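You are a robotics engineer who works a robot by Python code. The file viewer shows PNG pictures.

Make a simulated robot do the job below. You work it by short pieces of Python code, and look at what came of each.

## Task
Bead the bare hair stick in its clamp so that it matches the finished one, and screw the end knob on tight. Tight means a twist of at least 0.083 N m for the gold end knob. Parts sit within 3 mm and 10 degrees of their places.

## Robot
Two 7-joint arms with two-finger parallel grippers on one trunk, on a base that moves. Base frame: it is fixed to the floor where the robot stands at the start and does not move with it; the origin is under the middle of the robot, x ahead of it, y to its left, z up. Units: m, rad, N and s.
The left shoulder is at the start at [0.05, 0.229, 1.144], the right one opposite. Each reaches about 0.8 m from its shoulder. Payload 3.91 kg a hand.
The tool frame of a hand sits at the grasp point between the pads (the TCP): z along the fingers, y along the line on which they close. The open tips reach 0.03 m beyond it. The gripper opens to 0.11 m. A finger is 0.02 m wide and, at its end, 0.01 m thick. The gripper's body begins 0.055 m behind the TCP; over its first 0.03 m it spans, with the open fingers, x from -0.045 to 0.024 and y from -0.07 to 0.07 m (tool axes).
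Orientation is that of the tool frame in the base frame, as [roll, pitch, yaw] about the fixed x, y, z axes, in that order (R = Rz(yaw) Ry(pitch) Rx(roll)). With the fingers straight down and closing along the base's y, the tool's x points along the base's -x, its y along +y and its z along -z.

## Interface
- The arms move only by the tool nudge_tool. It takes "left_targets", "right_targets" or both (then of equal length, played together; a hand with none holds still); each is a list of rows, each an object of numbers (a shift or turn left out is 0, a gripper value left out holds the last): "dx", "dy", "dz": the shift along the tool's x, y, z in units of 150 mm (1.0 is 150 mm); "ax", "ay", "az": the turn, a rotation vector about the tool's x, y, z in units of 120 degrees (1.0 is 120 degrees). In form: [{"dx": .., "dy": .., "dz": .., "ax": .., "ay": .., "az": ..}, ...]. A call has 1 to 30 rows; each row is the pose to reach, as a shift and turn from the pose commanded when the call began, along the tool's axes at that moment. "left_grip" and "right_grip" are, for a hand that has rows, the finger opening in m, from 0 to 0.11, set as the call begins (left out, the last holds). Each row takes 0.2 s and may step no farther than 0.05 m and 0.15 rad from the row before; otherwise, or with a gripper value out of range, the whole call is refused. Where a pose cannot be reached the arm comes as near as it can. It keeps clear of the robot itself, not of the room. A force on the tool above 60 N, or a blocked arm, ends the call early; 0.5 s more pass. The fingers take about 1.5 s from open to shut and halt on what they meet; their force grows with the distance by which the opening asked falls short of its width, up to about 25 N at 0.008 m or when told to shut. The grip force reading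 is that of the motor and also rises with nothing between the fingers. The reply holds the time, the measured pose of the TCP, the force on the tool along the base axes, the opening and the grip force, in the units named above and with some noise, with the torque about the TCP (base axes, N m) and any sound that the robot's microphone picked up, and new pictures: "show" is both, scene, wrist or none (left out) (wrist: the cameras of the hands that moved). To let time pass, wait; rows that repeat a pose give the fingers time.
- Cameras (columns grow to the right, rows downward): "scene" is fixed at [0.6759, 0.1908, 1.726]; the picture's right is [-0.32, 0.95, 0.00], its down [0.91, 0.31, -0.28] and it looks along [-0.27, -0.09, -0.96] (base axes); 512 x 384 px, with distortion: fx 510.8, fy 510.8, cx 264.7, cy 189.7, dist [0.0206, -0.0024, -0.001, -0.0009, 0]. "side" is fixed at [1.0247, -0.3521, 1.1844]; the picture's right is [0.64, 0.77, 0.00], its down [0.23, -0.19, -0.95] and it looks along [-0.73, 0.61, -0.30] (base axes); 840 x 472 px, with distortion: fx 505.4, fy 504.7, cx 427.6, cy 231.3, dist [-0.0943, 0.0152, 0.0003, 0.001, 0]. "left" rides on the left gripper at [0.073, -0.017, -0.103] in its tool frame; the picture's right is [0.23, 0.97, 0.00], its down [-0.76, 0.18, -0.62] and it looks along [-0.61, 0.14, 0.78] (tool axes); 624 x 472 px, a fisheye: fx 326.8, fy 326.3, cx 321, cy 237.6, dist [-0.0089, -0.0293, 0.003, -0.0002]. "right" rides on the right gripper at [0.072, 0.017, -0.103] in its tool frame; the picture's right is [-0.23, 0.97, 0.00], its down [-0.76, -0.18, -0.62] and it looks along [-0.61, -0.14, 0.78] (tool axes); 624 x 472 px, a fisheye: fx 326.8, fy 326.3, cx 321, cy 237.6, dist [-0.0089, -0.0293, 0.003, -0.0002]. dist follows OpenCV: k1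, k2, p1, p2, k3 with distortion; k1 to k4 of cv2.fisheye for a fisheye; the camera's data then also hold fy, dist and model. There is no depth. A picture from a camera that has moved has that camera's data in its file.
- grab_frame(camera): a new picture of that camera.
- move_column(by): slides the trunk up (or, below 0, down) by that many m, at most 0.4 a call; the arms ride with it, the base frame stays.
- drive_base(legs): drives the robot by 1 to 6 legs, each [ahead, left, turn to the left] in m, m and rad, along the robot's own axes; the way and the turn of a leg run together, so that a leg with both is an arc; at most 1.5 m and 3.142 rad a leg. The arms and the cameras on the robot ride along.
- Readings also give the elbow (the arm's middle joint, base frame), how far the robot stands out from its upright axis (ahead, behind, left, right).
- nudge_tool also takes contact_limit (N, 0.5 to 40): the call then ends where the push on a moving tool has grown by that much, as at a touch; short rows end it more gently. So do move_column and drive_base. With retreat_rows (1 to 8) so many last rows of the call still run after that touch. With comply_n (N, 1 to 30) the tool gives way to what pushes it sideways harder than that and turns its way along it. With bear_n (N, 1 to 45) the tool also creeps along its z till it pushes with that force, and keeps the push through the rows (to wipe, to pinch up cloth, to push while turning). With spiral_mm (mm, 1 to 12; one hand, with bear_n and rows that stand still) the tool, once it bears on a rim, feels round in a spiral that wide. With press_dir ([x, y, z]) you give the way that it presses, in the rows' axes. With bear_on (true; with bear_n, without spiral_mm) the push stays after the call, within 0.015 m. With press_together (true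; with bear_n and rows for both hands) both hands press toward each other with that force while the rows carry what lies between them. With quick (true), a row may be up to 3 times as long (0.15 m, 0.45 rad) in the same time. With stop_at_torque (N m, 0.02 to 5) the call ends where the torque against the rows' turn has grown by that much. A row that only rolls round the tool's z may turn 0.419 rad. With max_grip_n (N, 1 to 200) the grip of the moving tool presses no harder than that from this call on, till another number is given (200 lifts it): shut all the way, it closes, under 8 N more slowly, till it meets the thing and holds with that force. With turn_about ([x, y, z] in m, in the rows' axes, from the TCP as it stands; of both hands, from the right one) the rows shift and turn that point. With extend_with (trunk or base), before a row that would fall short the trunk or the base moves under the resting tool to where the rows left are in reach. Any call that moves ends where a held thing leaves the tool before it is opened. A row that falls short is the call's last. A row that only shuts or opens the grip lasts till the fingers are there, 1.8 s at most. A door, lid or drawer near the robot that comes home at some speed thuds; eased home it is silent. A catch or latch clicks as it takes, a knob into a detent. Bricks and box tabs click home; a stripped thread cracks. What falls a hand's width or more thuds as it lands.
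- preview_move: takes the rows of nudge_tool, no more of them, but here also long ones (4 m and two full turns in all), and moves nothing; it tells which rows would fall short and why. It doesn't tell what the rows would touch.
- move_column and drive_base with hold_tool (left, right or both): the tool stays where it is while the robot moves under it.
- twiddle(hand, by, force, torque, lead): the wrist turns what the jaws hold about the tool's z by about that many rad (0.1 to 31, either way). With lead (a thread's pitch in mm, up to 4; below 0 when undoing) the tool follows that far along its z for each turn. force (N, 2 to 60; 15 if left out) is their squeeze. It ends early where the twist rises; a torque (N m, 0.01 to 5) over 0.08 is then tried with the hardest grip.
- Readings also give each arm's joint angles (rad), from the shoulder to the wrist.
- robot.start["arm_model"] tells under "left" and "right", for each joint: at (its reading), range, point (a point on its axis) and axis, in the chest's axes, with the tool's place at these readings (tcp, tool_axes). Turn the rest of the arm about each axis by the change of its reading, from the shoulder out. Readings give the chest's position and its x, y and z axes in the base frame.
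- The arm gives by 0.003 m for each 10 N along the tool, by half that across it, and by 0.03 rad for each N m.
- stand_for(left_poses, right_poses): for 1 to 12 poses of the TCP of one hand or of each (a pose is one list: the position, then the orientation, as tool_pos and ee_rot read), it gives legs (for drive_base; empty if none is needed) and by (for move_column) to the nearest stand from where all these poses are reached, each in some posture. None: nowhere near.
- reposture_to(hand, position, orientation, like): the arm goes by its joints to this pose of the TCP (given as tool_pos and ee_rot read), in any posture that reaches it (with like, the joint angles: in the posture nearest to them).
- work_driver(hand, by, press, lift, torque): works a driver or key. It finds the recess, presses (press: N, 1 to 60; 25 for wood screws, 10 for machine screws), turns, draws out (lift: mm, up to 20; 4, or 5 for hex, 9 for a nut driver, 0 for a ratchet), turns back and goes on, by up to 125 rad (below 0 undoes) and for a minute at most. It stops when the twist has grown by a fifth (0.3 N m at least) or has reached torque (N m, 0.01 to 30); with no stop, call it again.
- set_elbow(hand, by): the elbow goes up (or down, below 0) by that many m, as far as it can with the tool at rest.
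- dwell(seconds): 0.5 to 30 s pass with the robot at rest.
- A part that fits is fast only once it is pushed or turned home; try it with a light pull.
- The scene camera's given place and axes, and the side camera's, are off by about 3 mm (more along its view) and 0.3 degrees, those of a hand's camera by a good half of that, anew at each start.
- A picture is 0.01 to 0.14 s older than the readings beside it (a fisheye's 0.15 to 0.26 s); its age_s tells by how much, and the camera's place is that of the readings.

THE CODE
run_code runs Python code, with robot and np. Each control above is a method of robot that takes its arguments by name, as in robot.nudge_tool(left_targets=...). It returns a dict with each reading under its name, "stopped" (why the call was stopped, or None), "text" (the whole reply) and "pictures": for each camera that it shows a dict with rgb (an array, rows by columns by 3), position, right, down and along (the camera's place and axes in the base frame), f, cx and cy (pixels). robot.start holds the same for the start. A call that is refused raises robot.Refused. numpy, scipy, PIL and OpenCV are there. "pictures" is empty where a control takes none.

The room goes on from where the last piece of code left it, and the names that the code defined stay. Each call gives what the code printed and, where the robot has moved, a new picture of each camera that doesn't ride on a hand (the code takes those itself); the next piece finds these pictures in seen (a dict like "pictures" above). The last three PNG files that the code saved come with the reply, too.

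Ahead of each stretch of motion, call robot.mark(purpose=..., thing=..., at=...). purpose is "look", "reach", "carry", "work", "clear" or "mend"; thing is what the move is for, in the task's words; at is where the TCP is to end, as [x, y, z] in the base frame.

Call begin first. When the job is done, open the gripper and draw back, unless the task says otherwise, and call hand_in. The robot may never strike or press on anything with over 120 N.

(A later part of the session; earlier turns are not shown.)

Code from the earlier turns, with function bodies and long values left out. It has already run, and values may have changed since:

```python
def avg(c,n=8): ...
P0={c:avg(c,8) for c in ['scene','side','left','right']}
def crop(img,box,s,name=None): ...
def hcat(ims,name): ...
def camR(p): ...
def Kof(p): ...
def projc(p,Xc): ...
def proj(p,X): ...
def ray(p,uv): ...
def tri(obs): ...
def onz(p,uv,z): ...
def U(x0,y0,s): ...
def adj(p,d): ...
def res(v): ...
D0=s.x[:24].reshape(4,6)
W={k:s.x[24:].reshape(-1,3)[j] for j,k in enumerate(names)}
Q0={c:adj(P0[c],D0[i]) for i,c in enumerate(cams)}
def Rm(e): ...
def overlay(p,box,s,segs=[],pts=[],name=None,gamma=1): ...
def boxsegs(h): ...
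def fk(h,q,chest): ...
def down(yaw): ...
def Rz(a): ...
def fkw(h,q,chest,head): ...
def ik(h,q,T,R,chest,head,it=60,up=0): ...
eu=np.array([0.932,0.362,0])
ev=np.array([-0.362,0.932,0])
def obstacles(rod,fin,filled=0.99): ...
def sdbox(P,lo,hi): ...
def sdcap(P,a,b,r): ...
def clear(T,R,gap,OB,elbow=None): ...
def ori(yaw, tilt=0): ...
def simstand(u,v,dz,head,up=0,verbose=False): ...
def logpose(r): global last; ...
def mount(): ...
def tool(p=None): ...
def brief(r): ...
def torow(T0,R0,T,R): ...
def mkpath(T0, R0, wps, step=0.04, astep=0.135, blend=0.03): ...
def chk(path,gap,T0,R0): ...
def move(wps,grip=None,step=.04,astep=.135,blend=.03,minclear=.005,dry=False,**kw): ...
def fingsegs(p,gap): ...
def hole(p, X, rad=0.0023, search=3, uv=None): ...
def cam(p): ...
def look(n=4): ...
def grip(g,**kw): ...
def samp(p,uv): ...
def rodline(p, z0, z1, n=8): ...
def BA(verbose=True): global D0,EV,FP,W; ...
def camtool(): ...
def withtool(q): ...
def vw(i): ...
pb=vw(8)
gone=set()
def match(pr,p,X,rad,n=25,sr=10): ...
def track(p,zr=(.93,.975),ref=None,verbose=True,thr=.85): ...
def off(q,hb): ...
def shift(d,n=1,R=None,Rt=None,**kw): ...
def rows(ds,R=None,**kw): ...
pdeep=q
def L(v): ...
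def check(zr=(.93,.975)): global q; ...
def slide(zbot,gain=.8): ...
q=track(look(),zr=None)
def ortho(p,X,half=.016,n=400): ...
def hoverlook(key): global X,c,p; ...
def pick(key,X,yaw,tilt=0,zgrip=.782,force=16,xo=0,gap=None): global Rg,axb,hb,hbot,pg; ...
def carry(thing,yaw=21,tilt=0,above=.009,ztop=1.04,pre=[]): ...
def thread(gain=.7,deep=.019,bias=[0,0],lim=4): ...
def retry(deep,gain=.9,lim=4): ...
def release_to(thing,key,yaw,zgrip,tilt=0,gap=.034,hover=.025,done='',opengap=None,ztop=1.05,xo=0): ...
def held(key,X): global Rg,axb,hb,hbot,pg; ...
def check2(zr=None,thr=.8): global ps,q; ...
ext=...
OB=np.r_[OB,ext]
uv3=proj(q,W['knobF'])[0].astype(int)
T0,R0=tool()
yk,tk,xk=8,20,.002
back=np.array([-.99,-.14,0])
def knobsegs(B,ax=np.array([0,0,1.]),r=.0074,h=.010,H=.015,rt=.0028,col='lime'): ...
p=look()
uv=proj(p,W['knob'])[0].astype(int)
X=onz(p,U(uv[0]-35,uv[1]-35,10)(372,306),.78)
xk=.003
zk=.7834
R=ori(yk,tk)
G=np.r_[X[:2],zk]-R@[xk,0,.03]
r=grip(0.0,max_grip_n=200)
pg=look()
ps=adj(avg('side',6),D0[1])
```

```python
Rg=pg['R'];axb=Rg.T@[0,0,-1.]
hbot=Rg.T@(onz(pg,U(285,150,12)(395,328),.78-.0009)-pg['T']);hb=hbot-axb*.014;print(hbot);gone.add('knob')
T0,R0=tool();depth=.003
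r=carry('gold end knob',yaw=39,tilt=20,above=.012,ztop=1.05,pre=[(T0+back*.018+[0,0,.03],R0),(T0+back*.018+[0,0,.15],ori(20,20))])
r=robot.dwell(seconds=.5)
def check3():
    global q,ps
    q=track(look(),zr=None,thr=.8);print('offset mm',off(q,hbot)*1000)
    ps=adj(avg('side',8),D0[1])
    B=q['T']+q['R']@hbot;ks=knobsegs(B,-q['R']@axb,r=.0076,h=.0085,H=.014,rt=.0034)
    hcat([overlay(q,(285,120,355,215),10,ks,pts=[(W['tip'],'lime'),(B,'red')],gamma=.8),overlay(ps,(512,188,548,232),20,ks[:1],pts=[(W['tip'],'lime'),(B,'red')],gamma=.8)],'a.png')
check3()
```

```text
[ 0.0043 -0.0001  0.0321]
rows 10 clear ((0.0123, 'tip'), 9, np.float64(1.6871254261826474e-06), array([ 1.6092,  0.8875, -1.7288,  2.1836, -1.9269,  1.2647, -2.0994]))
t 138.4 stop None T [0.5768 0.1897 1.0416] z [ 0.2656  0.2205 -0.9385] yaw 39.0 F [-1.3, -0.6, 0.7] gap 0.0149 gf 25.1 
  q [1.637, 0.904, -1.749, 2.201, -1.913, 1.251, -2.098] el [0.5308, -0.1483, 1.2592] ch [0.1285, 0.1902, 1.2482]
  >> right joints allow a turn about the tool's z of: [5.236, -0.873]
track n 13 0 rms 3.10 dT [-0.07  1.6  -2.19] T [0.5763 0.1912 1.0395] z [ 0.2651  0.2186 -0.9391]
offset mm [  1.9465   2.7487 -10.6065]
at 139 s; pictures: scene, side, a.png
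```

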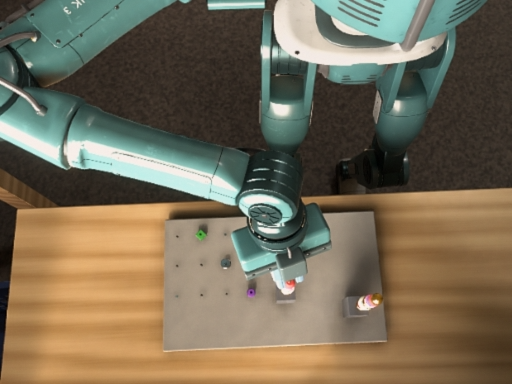

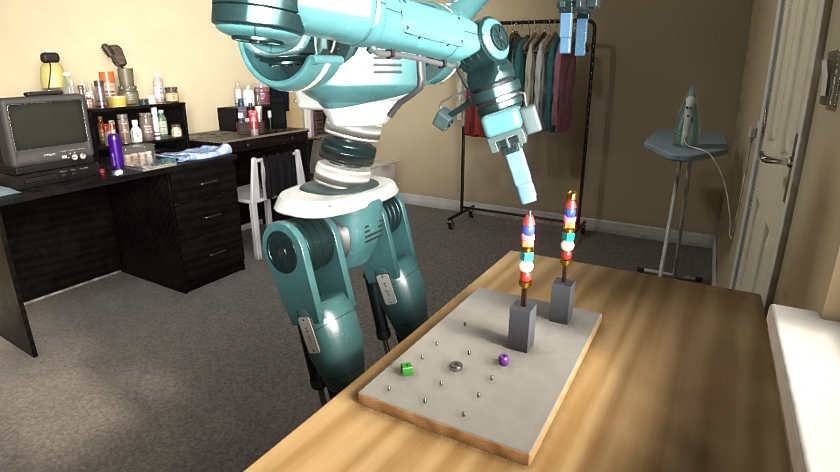

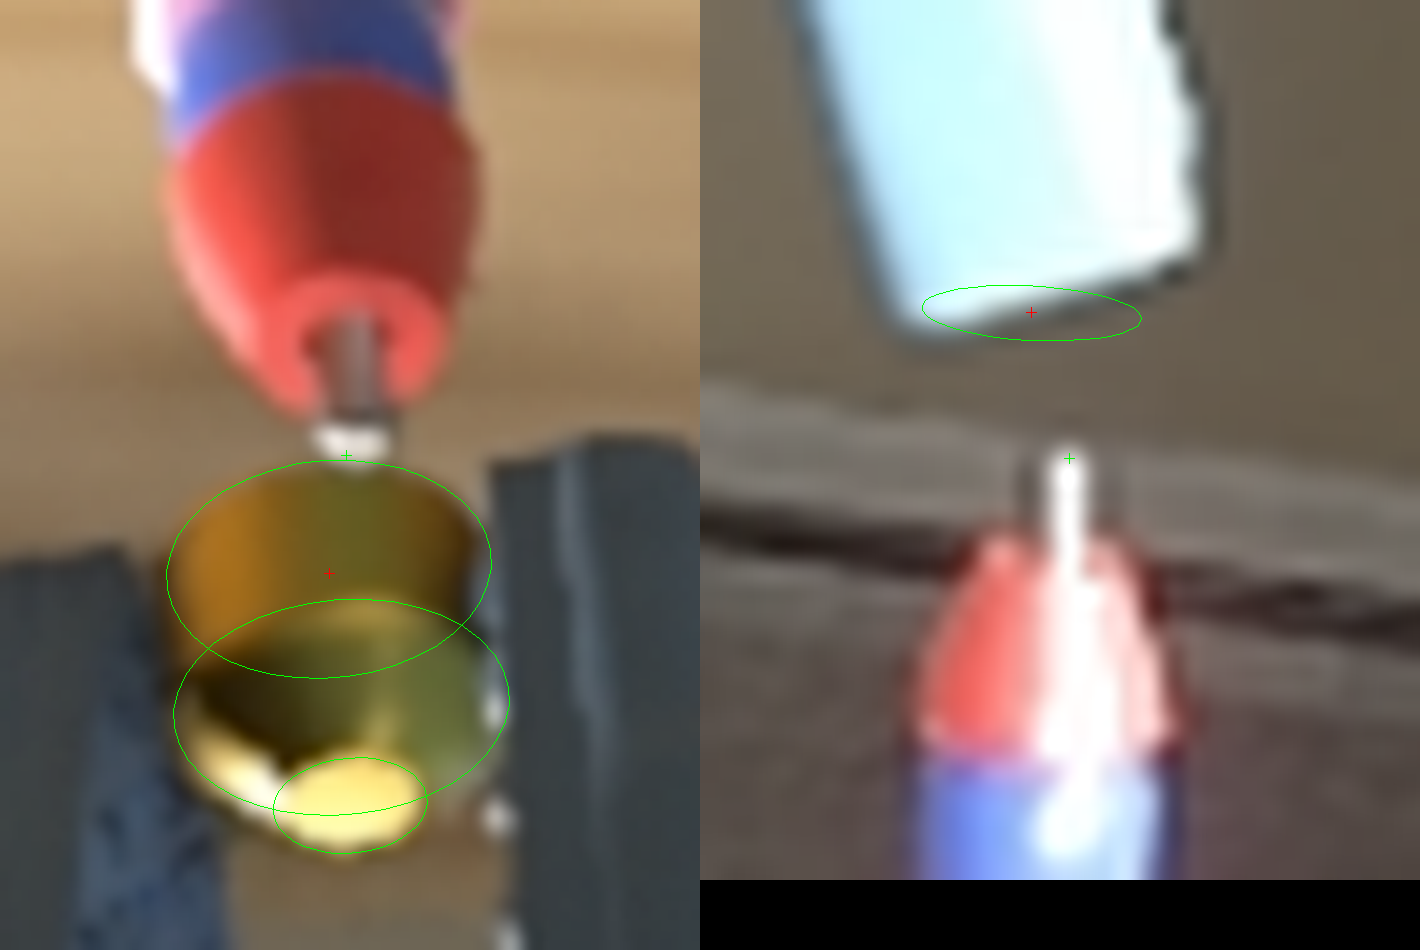

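```python
ps=adj(avg('side',16),D0[1])
bg=P0['side']['rgb'];k=(ps['rgb'][190:215,540:560].mean((0,1))/bg[190:215,540:560].mean((0,1)))
pd=dict(ps);pd['rgb']=128+3*(ps['rgb']-bg*k)
fs=[([q['T']+q['R']@v for v in [[.01,y,.003],[.01,y,.0295],[-.01,y,.0295],[-.01,y,.003]]],col) for y,col in [(-.0165,'red'),(.0075,'blue')]]
B=q['T']+q['R']@hbot;ks=knobsegs(B,-q['R']@axb,r=.0076,h=.0085,H=.014,rt=.0034)
hcat([overlay(pd,(512,188,548,222),20,fs+ks[:1],pts=[(W['tip'],'lime')]),overlay(pd,(512,188,548,222),20)],'a.png')
ut=U(285,120,10)(351,441);print(onz(q,ut,.9972)-B,onz(q,ut,.9962)-B)
```

```text
[ 0.0009  0.0025 -0.0106] [ 0.0018  0.003  -0.0116]
at 139 s; pictures: a.png
```

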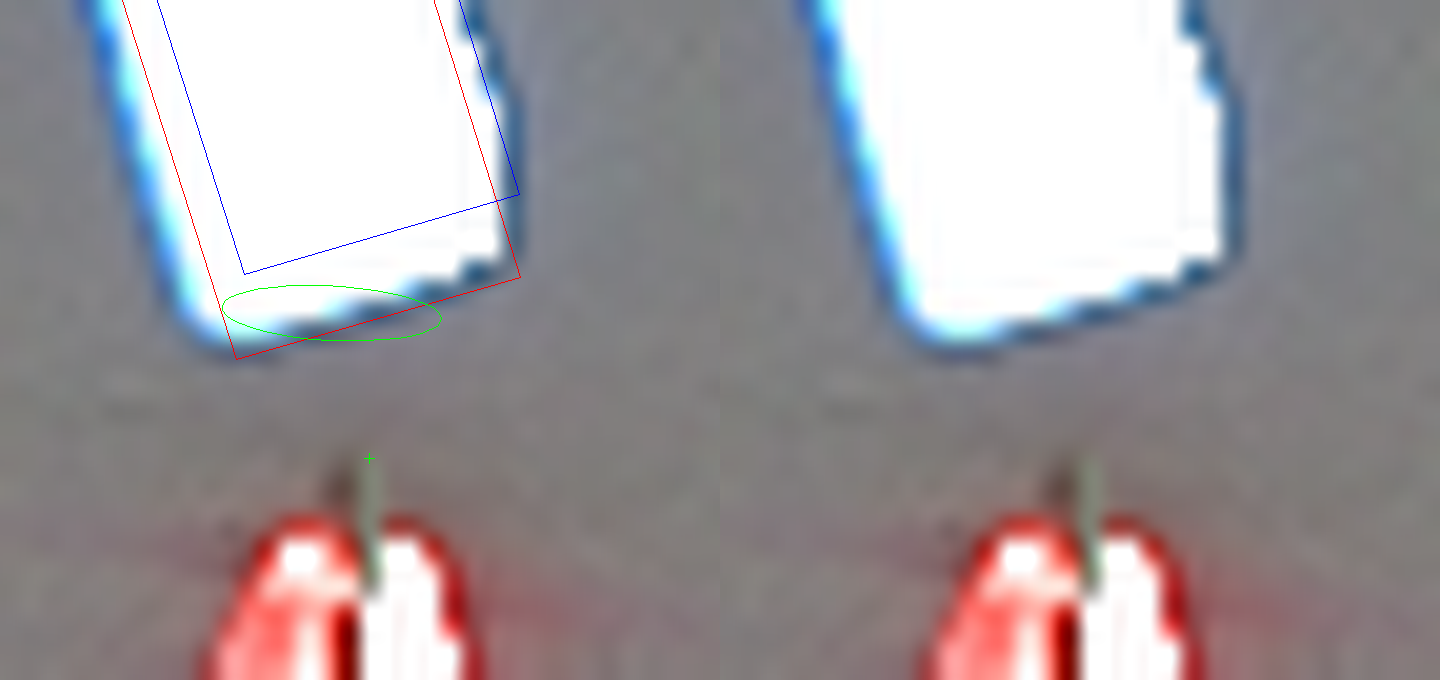

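```python
q1=q;ps1=ps
dx,dy=.0021,.0032
r=rows([[dx,dy,-.005],[dx,dy,-.009],[dx,dy,-.011],[dx,dy,-.0125],[dx,dy,-.014],[dx,dy,-.0155],[dx,dy,-.017],[dx,dy,-.0185]],R=q['R'],contact_limit=3.5)
check3();print(q['T']-q1['T'])
```

```text
t 140.8 stop None T [0.5786 0.1952 1.0251] z [ 0.2669  0.2193 -0.9385] yaw 38.8 F [-0.6, -0.4, 0.1] gap 0.0149 gf 25.3 
  q [1.6, 0.883, -1.765, 2.176, -1.96, 1.229, -2.084] el [0.5352, -0.1451, 1.2506] ch [0.1284, 0.1902, 1.2482]
  >> right joints allow a turn about the tool's z of: [5.585, -1.047]
track n 14 0 rms 6.35 dT [ 0.74  1.   -0.62] T [0.5794 0.1962 1.0245] z [ 0.2632  0.2156 -0.9403]
offset mm [-1.0617 -2.1681  4.3638]
[ 0.0031  0.005  -0.0149]
at 141 s; pictures: scene, side, a.png
```

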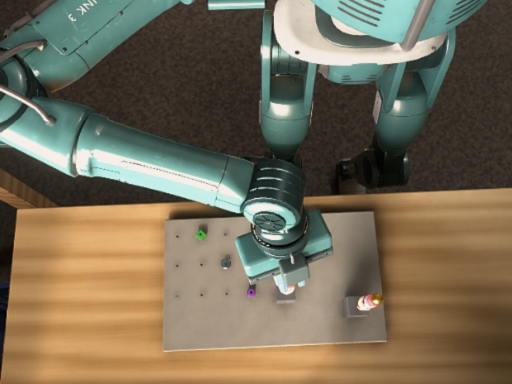

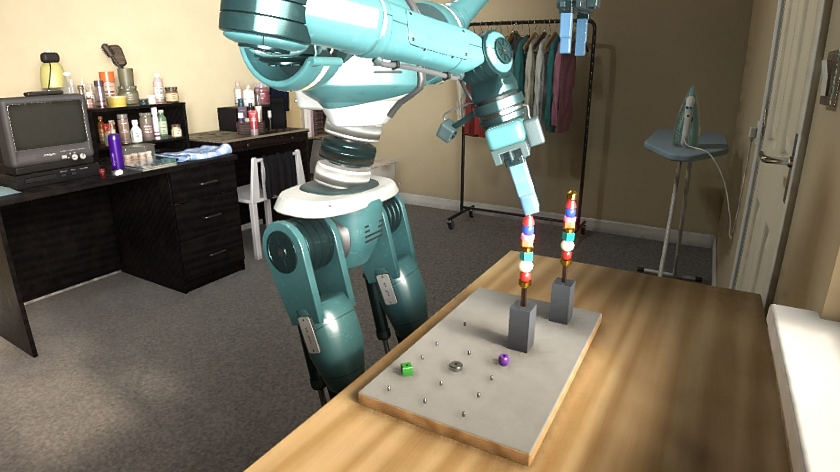

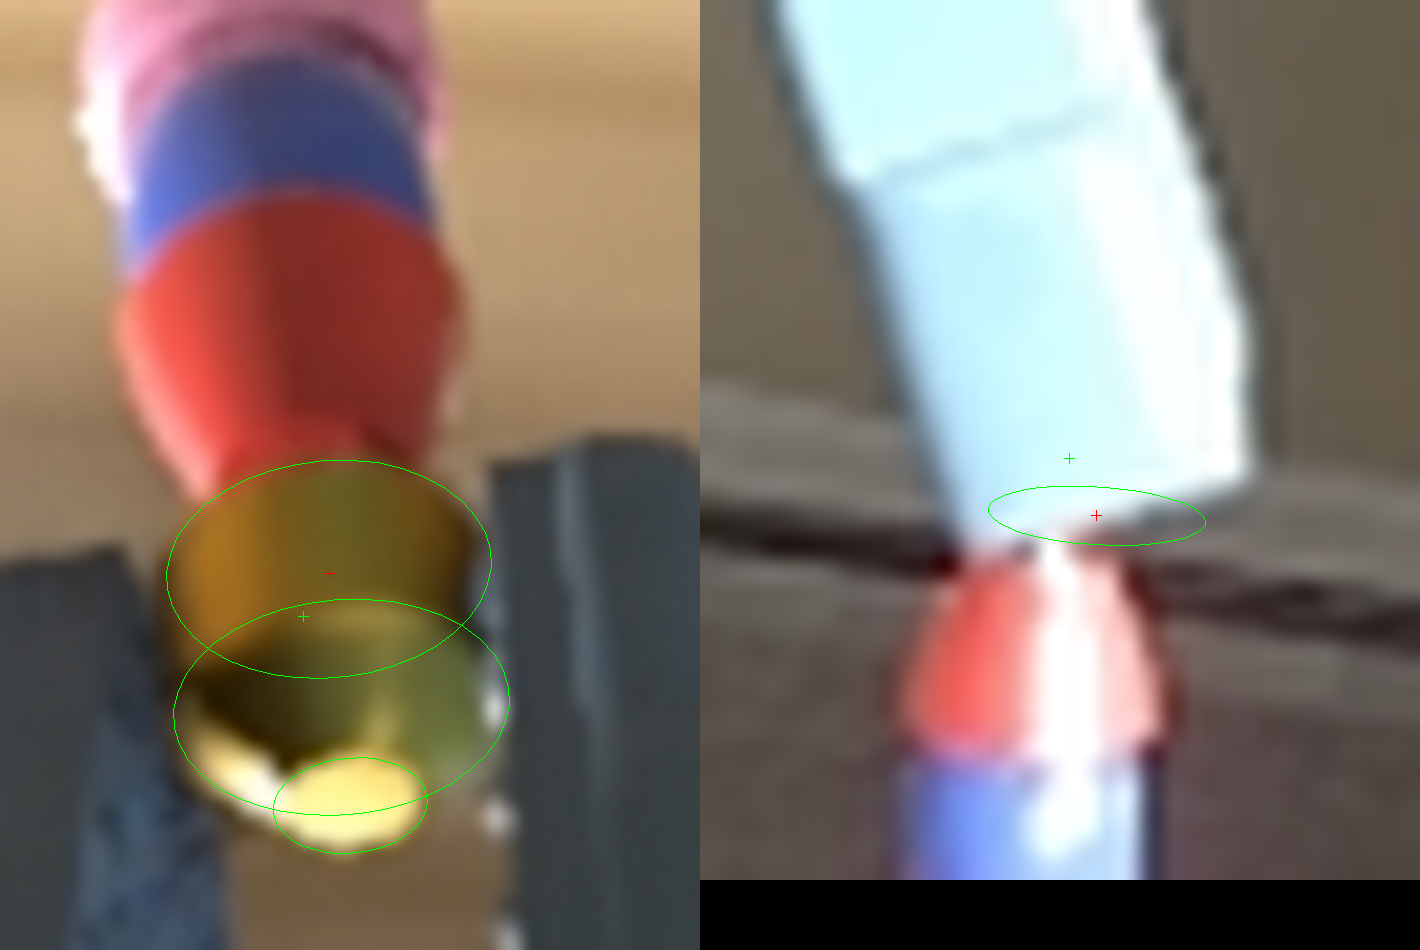

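```python
r=robot.dwell(seconds=.5);brief(r);check3();print(q['T']-q1['T'])
```

```text
t 141.3 stop None T [0.5786 0.1951 1.0251] z [ 0.267   0.2192 -0.9384] yaw 38.8 F [-0.1, -0.5, 0.2] gap 0.0149 gf 25.0 
  q [1.6, 0.881, -1.765, 2.178, -1.96, 1.229, -2.084] el [0.5352, -0.1451, 1.2506] ch [0.1284, 0.1902, 1.2482]
  >> right_mean force: [0.17, 0.16, 0.16]
track n 13 0 rms 5.31 dT [ 0.2   0.91 -1.57] T [0.5788 0.196  1.0236] z [ 0.2633  0.2179 -0.9398]
offset mm [-0.5306 -2.0791  5.2888]
[ 0.0025  0.0049 -0.0159]
at 141 s; pictures: scene, side, a.png
```

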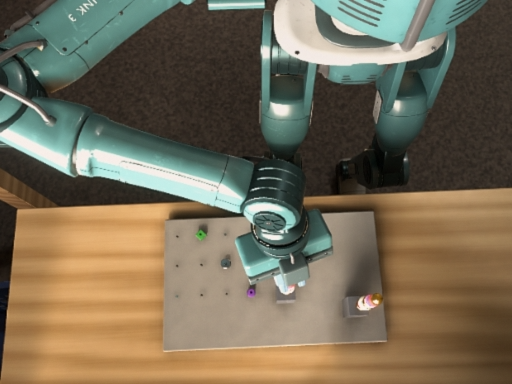

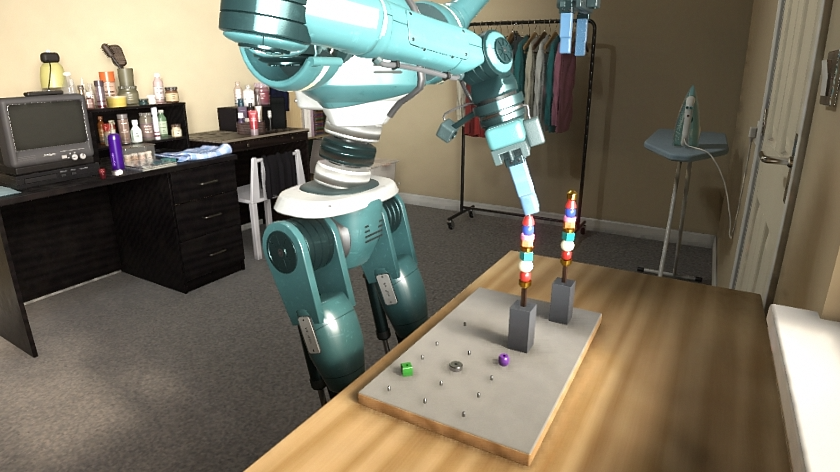

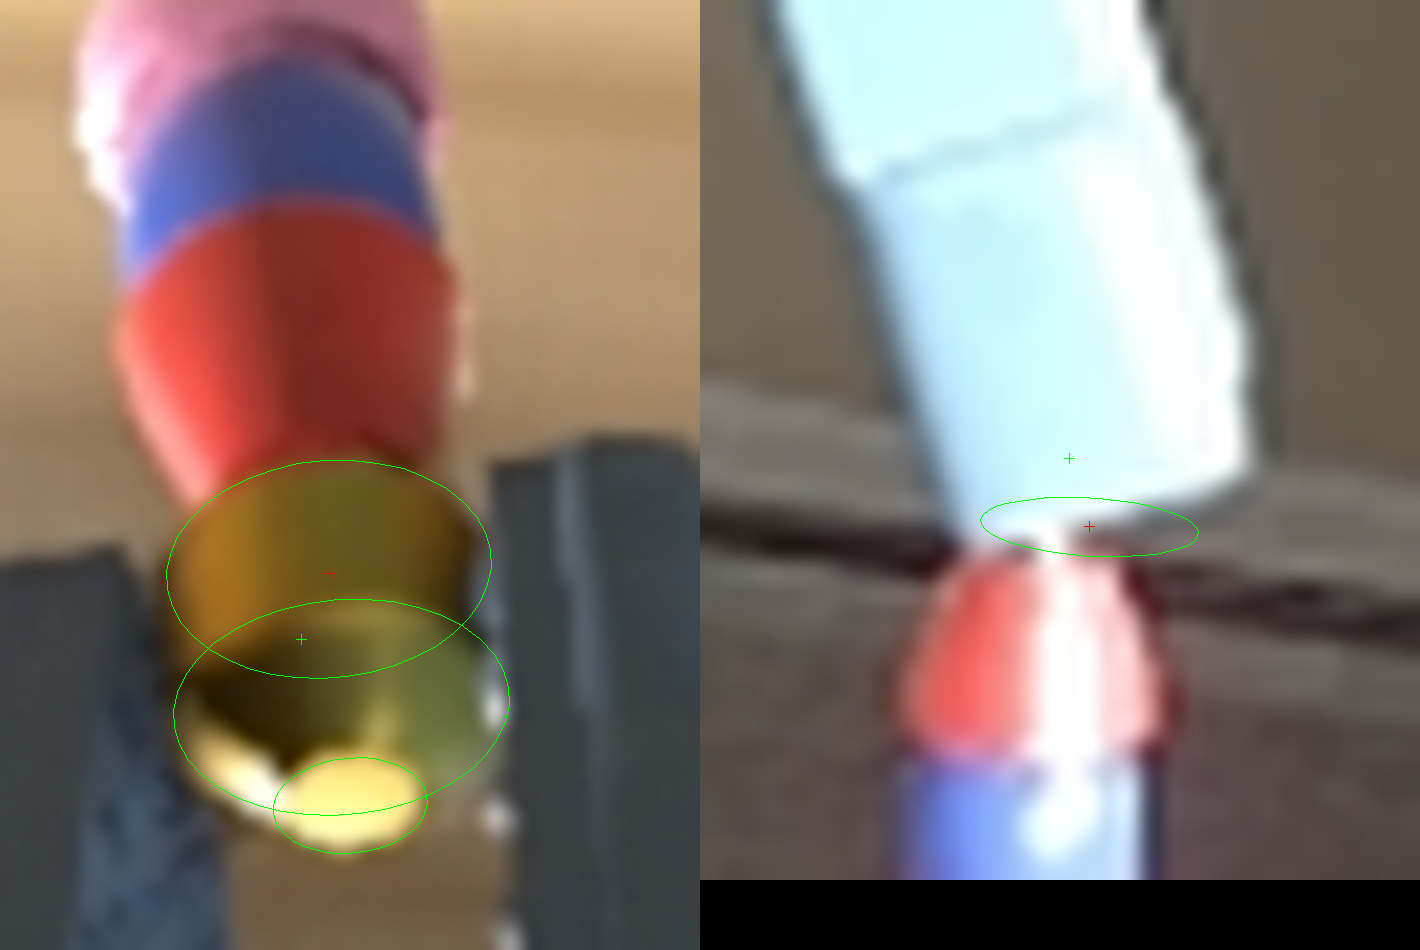

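```python
q2=q
dx,dy=.0009,-.0003
r=rows([[dx,dy,-k*.0008] for k in range(1,8)],R=q['R'],contact_limit=4)
check3();print(q['T']-q2['T'])
```

```text
t 142.7 stop stopped in row 4 (right hand): the force on the tool changed by as much as was asked; the commanded pose now lies on the row's line, as far along as the tool got T [0.5806 0.1944 1.0255] z [ 0.2662  0.223  -0.9378] yaw 38.9 F [0.5, 0.9, 0.1] gap 0.0149 gf 24.6 
  q [1.599, 0.888, -1.763, 2.173, -1.958, 1.223, -2.093] el [0.5342, -0.1444, 1.2505] ch [0.1283, 0.1902, 1.2481]
  >> right joints allow a turn about the tool's z of: [5.585, -0.873]
  >> stopped in row 4 (right hand): the force on the tool changed by as much as was asked; the commanded pose now lies on the row's line, as far along as the tool got
track n 11 0 rms 3.79 dT [ 0.09  0.67 -2.02] T [0.5807 0.1951 1.0235] z [ 0.2615  0.2228 -0.9392]
offset mm [-2.3358 -1.295   5.3883]
[ 0.0019 -0.0009 -0.0001]
at 143 s; pictures: scene, side, a.png
```

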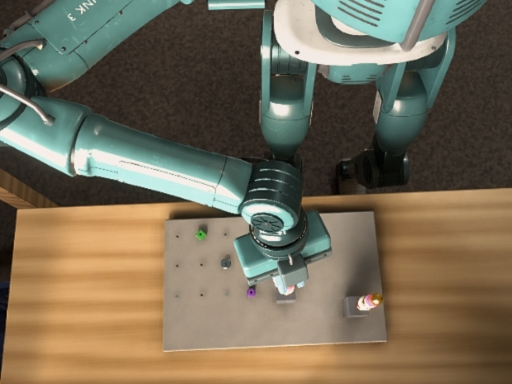

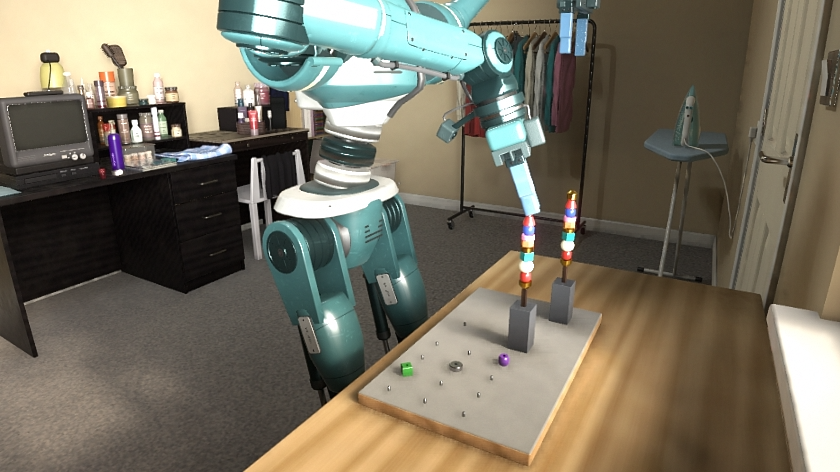

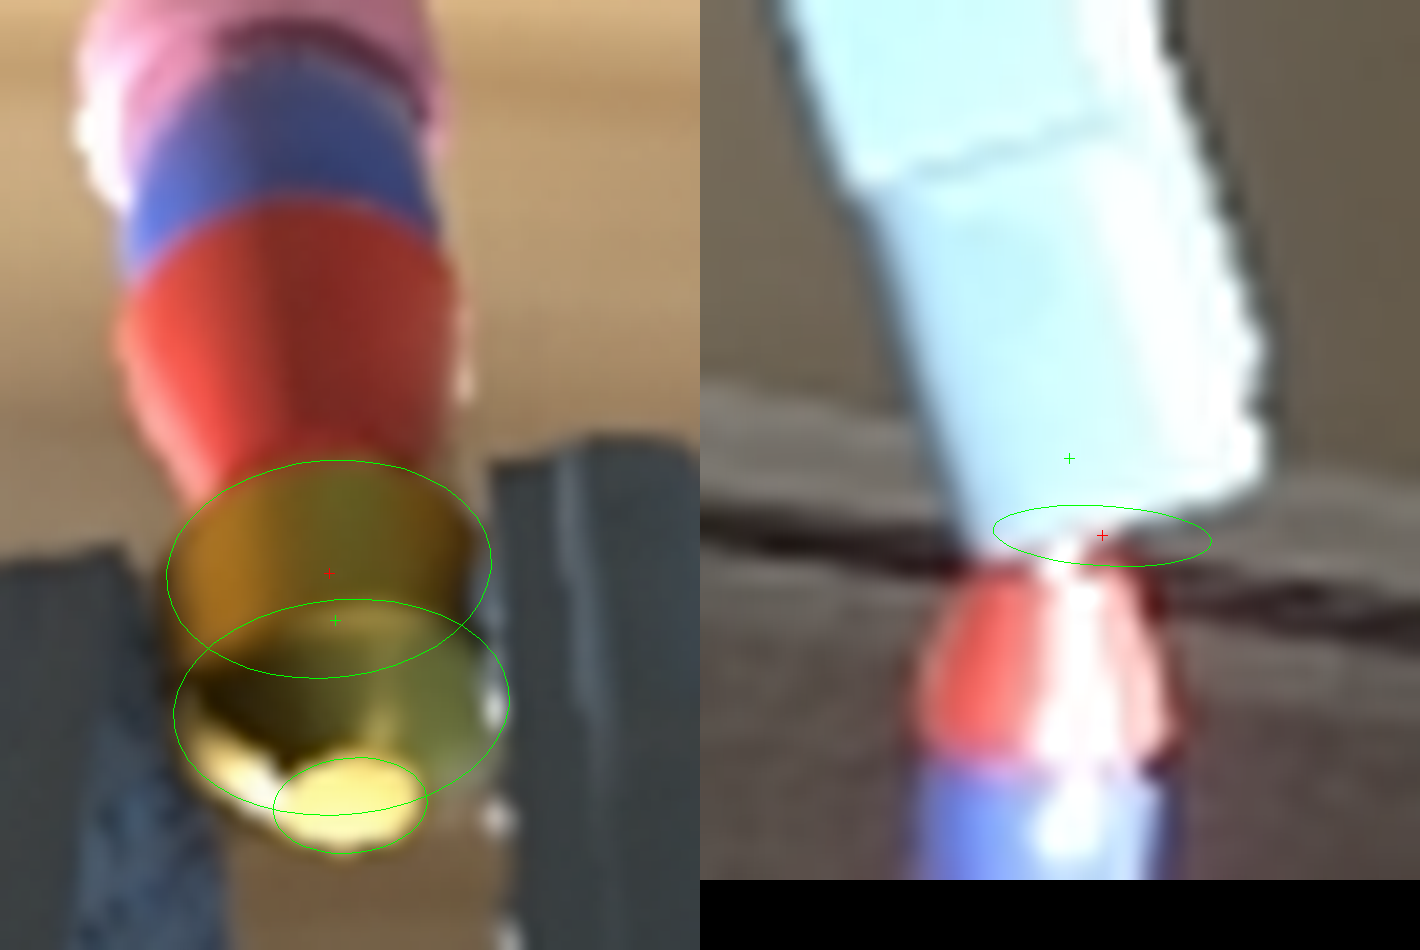

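```python
T0,R0=tool();ax=R0.T@[0,0,-1.];print(ax,axb)
ang=np.cumsum([.08]+[.145]*27+[.08])
rw=[dict(zip(['ax','ay','az'],map(float,ax*a/np.radians(120)))) for a in ang]
piv=[.004,0,.03]
pv=robot.preview_move(right_targets=[torow(T0,R0,T0+R0@piv-Rz(-a)@R0@piv,R0)|w for a,w in zip(ang,rw)]);print(pv['text'])
assert 'fall short' not in pv['text']
robot.mark(purpose='work',thing='gold end knob',at=L(T0+R0@piv-Rz(-ang[-1])@R0@piv))
r=robot.nudge_tool(right_targets=rw,turn_about=piv,bear_n=4,press_dir=[float(x) for x in ax],stop_at_torque=0.12);logpose(r);brief(r);print(r['right_moment'])
q3=q
p=look();ps=adj(avg('side',8),D0[1])
hcat([overlay(q3,(285,120,355,215),7,gamma=.8),overlay(p,(285,120,355,215),7,gamma=.8),overlay(ps,(512,188,548,232),15,pts=[(W['tip'],'lime')],gamma=.8)],'a.png')
```

```text
[ 0.3472 -0.0065  0.9378] [0.3437 0.0023 0.9391]
every row is in reach
t 149.0 stop None T [0.5935 0.1973 1.025 ] z [-0.3424  0.0828 -0.9359] yaw 165.2 F [0.3, 0.2, 2.4] gap 0.0149 gf 25.1 
  q [1.312, 0.712, -1.354, 1.639, -1.401, 1.651, 1.546] el [0.5498, -0.0964, 1.1876] ch [0.1281, 0.1902, 1.2482]
  >> right joints allow a turn about the tool's z of: [1.396, -4.538]
[-0.03, -0.04, 0.04]
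at 149 s; pictures: scene, side, a.png
```

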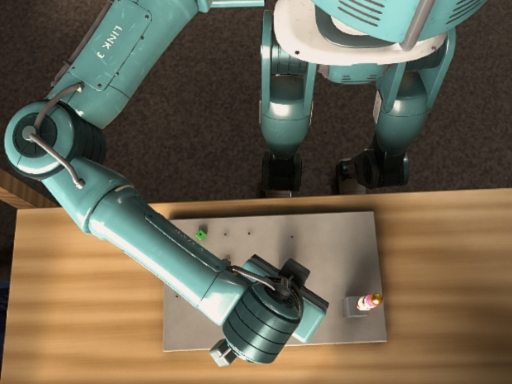

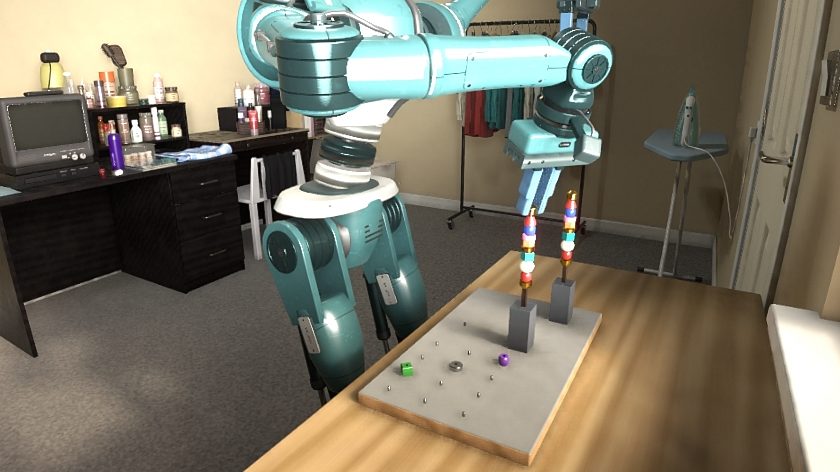

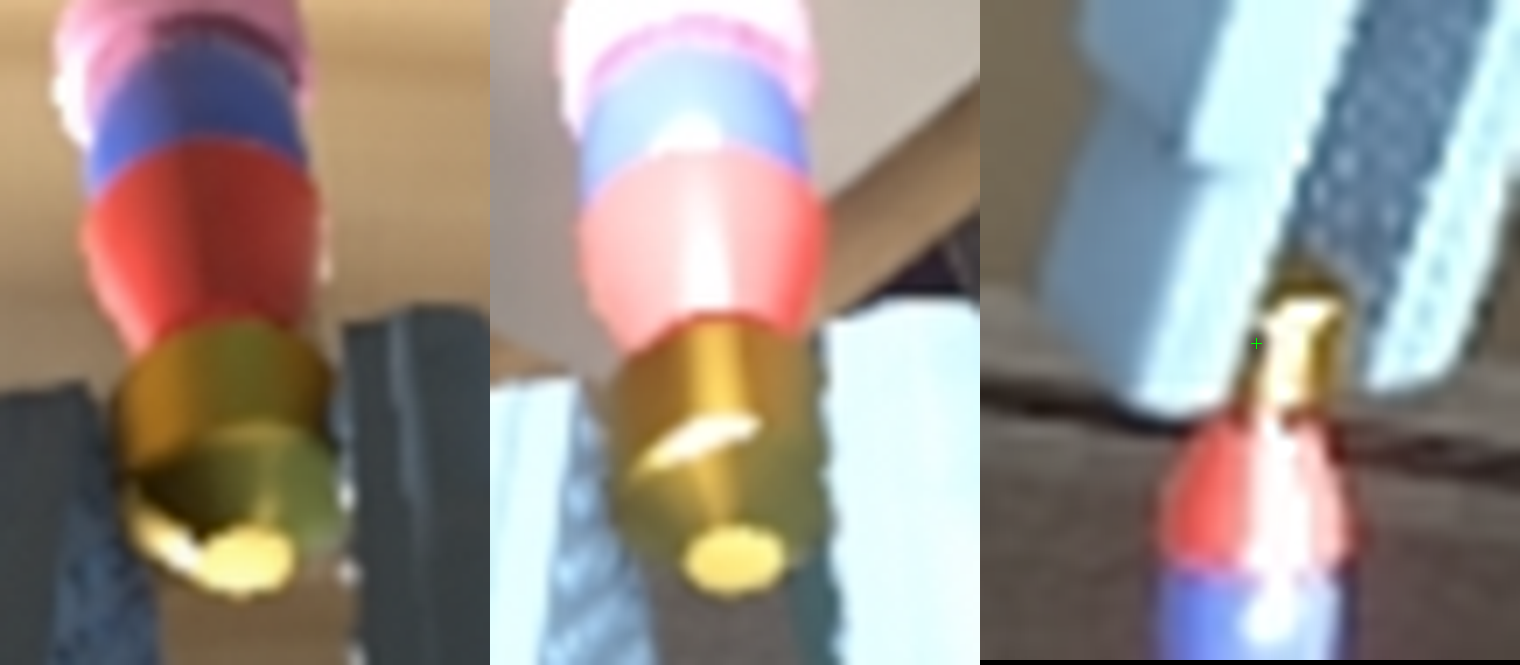

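```python
p4=p
r=rows([[0,0,.0005*k] for k in (1,2,3,4,5,5,5)],contact_limit=5)
p=look();ps=adj(avg('side',8),D0[1])
hcat([overlay(p4,(285,120,355,215),7,gamma=.8),overlay(p,(285,120,355,215),7,gamma=.8),overlay(ps,(512,188,548,232),15,pts=[(W['tip'],'lime')],gamma=.8)],'a.png')
```

```text
t 150.5 stop None T [0.593  0.1978 1.0254] z [-0.3439  0.0806 -0.9355] yaw 165.6 F [-1.1, -0.8, -3.0] gap 0.0149 gf 25.3 
  q [1.314, 0.712, -1.356, 1.639, -1.4, 1.653, 1.543] el [0.5458, -0.0966, 1.1892] ch [0.1284, 0.1902, 1.2482]
  >> right_mean force: [-0.86, -0.44, -2.33]
  >> right joints allow a turn about the tool's z of: [1.396, -4.538]
at 151 s; pictures: scene, side, a.png
```

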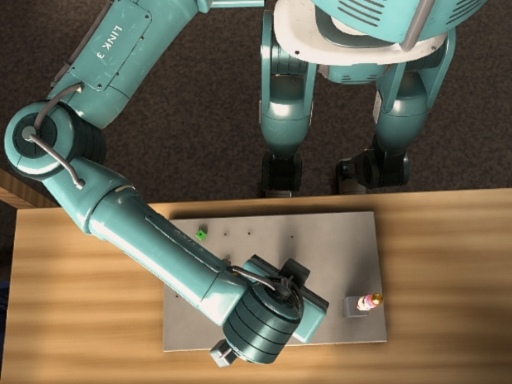

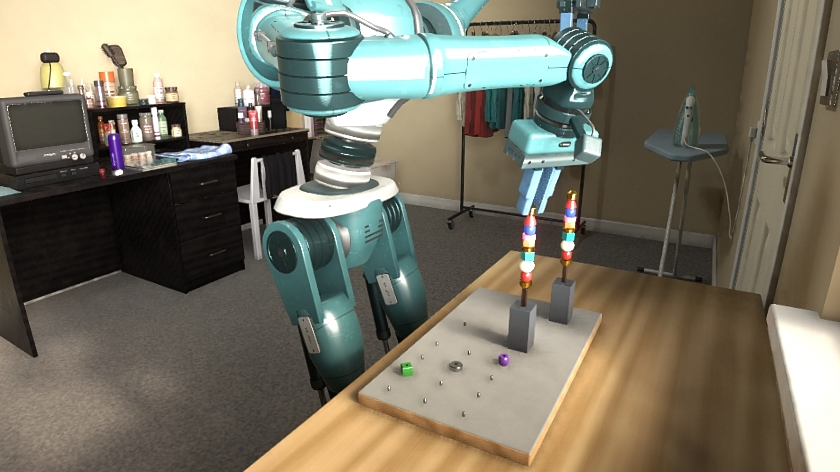

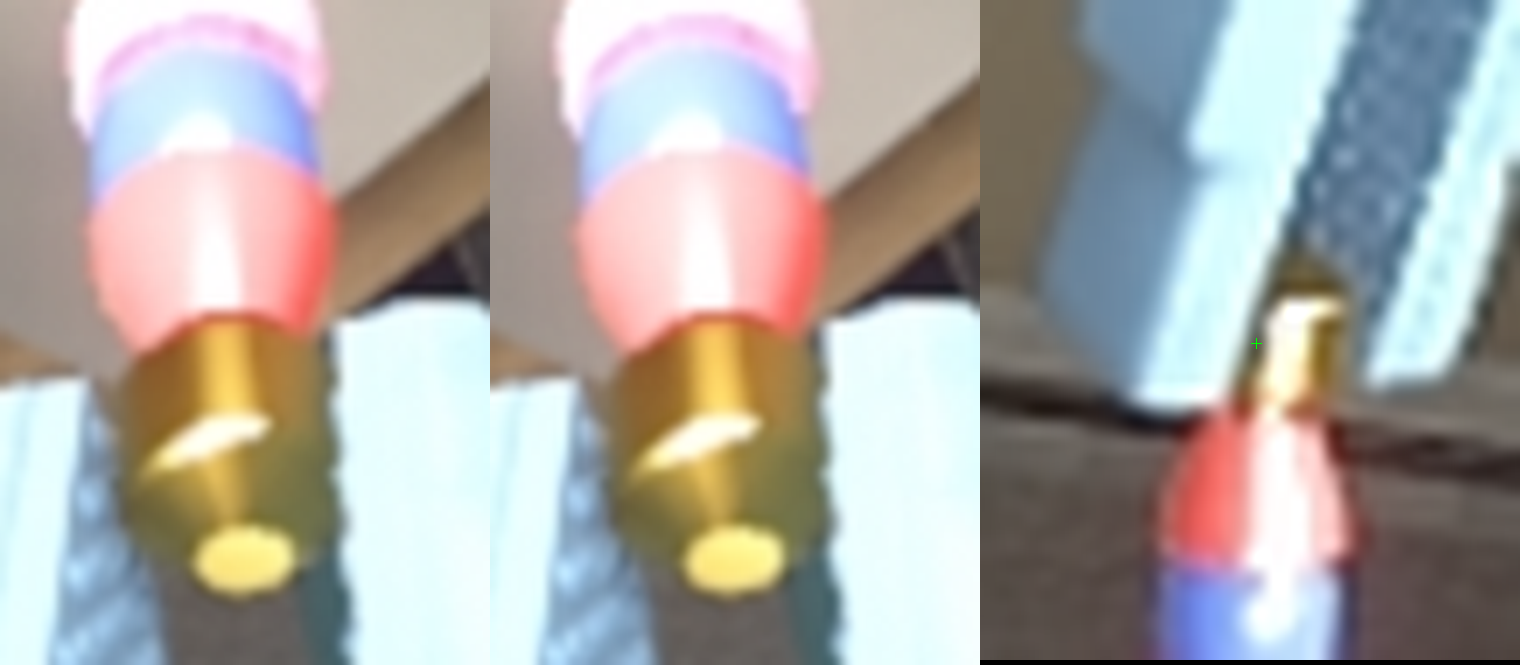

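```python
Gk=np.r_[W['tip'][:2]+[.0005,0],1.022]
robot.mark(purpose='work',thing='gold end knob',at=L(Gk))
r=grip(.028)
T0,R0=tool();F0=T0+R0[:,2]*.03;F1=Gk-[0,0,.03];y0=np.degrees(np.arctan2(-R0[0,1],R0[1,1]))-360
path=[]
for s in np.linspace(0,1,6)[1:]:
    R=ori(y0+30*s,20.5*(1-s));path.append((F0+(F1-F0)*s-R[:,2]*.03,R))
w=np.cumsum([.7]+[1]*8+[.5]);w/=w[-1]
for s in w: path.append((Gk,ori(y0+30+(21-y0-30)*s)))
# keep the rotation vectors continuous beyond half a turn
rw=[];prev=np.zeros(3)
for T,R in path:
    d=torow(T0,R0,T,R);v=np.array([d['ax'],d['ay'],d['az']]);n=np.linalg.norm(v);v2=v*(n-3)/n
    if np.linalg.norm(v2-prev)<np.linalg.norm(v-prev):v=v2
    prev=v;d.update(ax=float(v[0]),ay=float(v[1]),az=float(v[2]));rw.append(d)
print(robot.preview_move(right_targets=rw)['text'],rw[-1])
r=robot.nudge_tool(right_targets=rw);logpose(r);brief(r)
r=robot.dwell(seconds=.5)
def knoblook(name='a.png'):
    global q,ps
    q=track(look(),zr=None,thr=.8);print('tip in tool',q['R'].T@(W['tip']-q['T']))
    ps=adj(avg('side',8),D0[1])
    ks=knobsegs(q['T']+q['R'][:,2]*.029,-q['R'][:,2],r=.0076,h=.0085,H=.014,rt=.0034)
    hcat([overlay(q,(275,120,365,235),8,ks,gamma=.8),overlay(ps,(505,180,590,300),8,pts=[(W['tip'],'lime')],gamma=.9)],name)
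knoblook()
```

```text
t 151.1 stop None T [0.5937 0.1983 1.0264] z [-0.3422  0.0815 -0.9361] yaw 165.5 F [-0.6, 0.5, 0.1] gap 0.0279 gf 0.0 
  q [1.316, 0.712, -1.354, 1.639, -1.398, 1.655, 1.543] el [0.5465, -0.0939, 1.1874] ch [0.1284, 0.1902, 1.2482]
  >> right_mean force: [-0.18, 0.02, -0.56]
  >> right joints allow a turn about the tool's z of: [1.396, -4.538]
every row is in reach {'dx': -0.04726912374872772, 'dy': 0.016028433001502765, 'dz': 0.049049583543759344, 'ax': -0.32164378029162877, 'ay': -0.09608133570914798, 'az': -1.759484358348297}
t 154.5 stop None T [0.5844 0.1972 1.0222] z [ 0.0008 -0.003  -1.    ] yaw 21.0 F [-0.4, 0.3, -0.6] gap 0.0279 gf 0.0 
  q [1.452, 0.73, -1.546, 1.897, -1.672, 1.548, -1.977] el [0.5518, -0.0998, 1.2199] ch [0.1282, 0.1904, 1.2486]
  >> right joints allow a turn about the tool's z of: [5.061, -1.047]
track n 22 0 rms 1.96 dT [-0.35  0.93 -1.93] T [0.5831 0.1979 1.0187] z [-0.0004 -0.0014 -1.    ]
tip in tool [-0.0007  0.0002  0.0215]
at 155 s; pictures: scene, side, a.png
```

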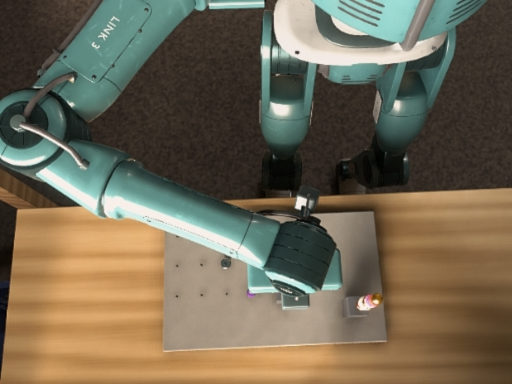

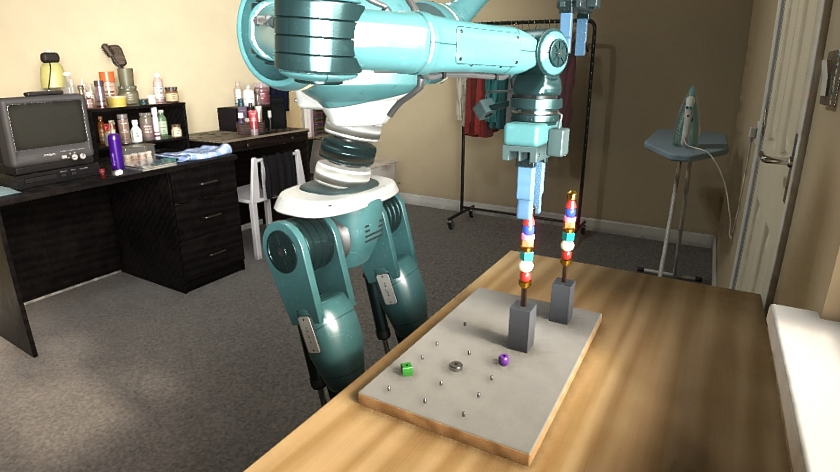

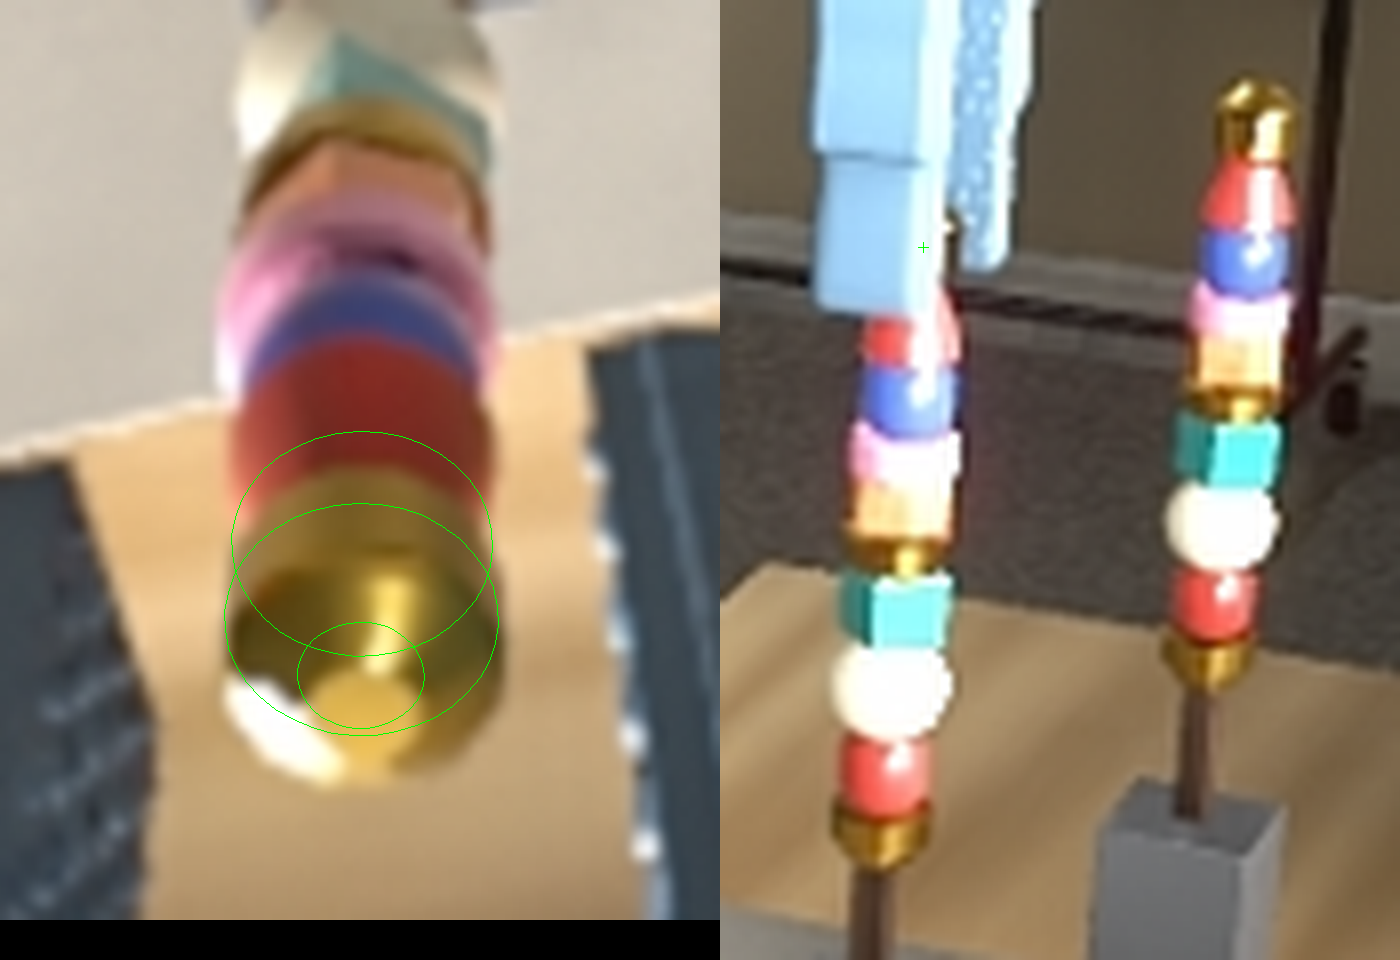

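```python
q5=q;ps5=ps
r=robot.twiddle(hand='right',by=25,force=15,torque=0.12,lead=0.7);logpose(r);brief(r);print(r['right_moment'])
try: knoblook()
except Exception as e:
    print(e);ps=adj(avg('side',8),D0[1]);hcat([overlay(look(),(275,120,365,235),8,gamma=.8),overlay(ps,(505,180,590,300),8,gamma=.9)],'a.png')
```

```text
t 205.8 stop the twist at the wrist rose to the torque asked for T [0.5843 0.1981 1.0166] z [-0.0093 -0.0091 -0.9999] yaw -154.1 F [0.4, -0.5, 0.6] gap 0.0254 gf 0.2 
  q [1.161, 0.679, -1.194, 1.883, -1.834, 1.778, 1.031] el [0.5394, -0.0934, 1.1549] ch [0.1283, 0.1903, 1.2487]
  >> right_mean force: [-0.04, -0.33, 0.31]
  >> fingers rolled: 21.817
  >> strokes: 9
  >> stopped: the twist at the wrist rose to the torque asked for
[0.02, -0.02, -0.01]
track n 8 0 rms 1.08 dT [-1.12 -0.09  0.39] T [0.5832 0.198  1.017 ] z [-0.0131 -0.0109 -0.9999]
tip in tool [ 0.0009 -0.0002  0.0198]
at 206 s; pictures: scene, side, a.png
```

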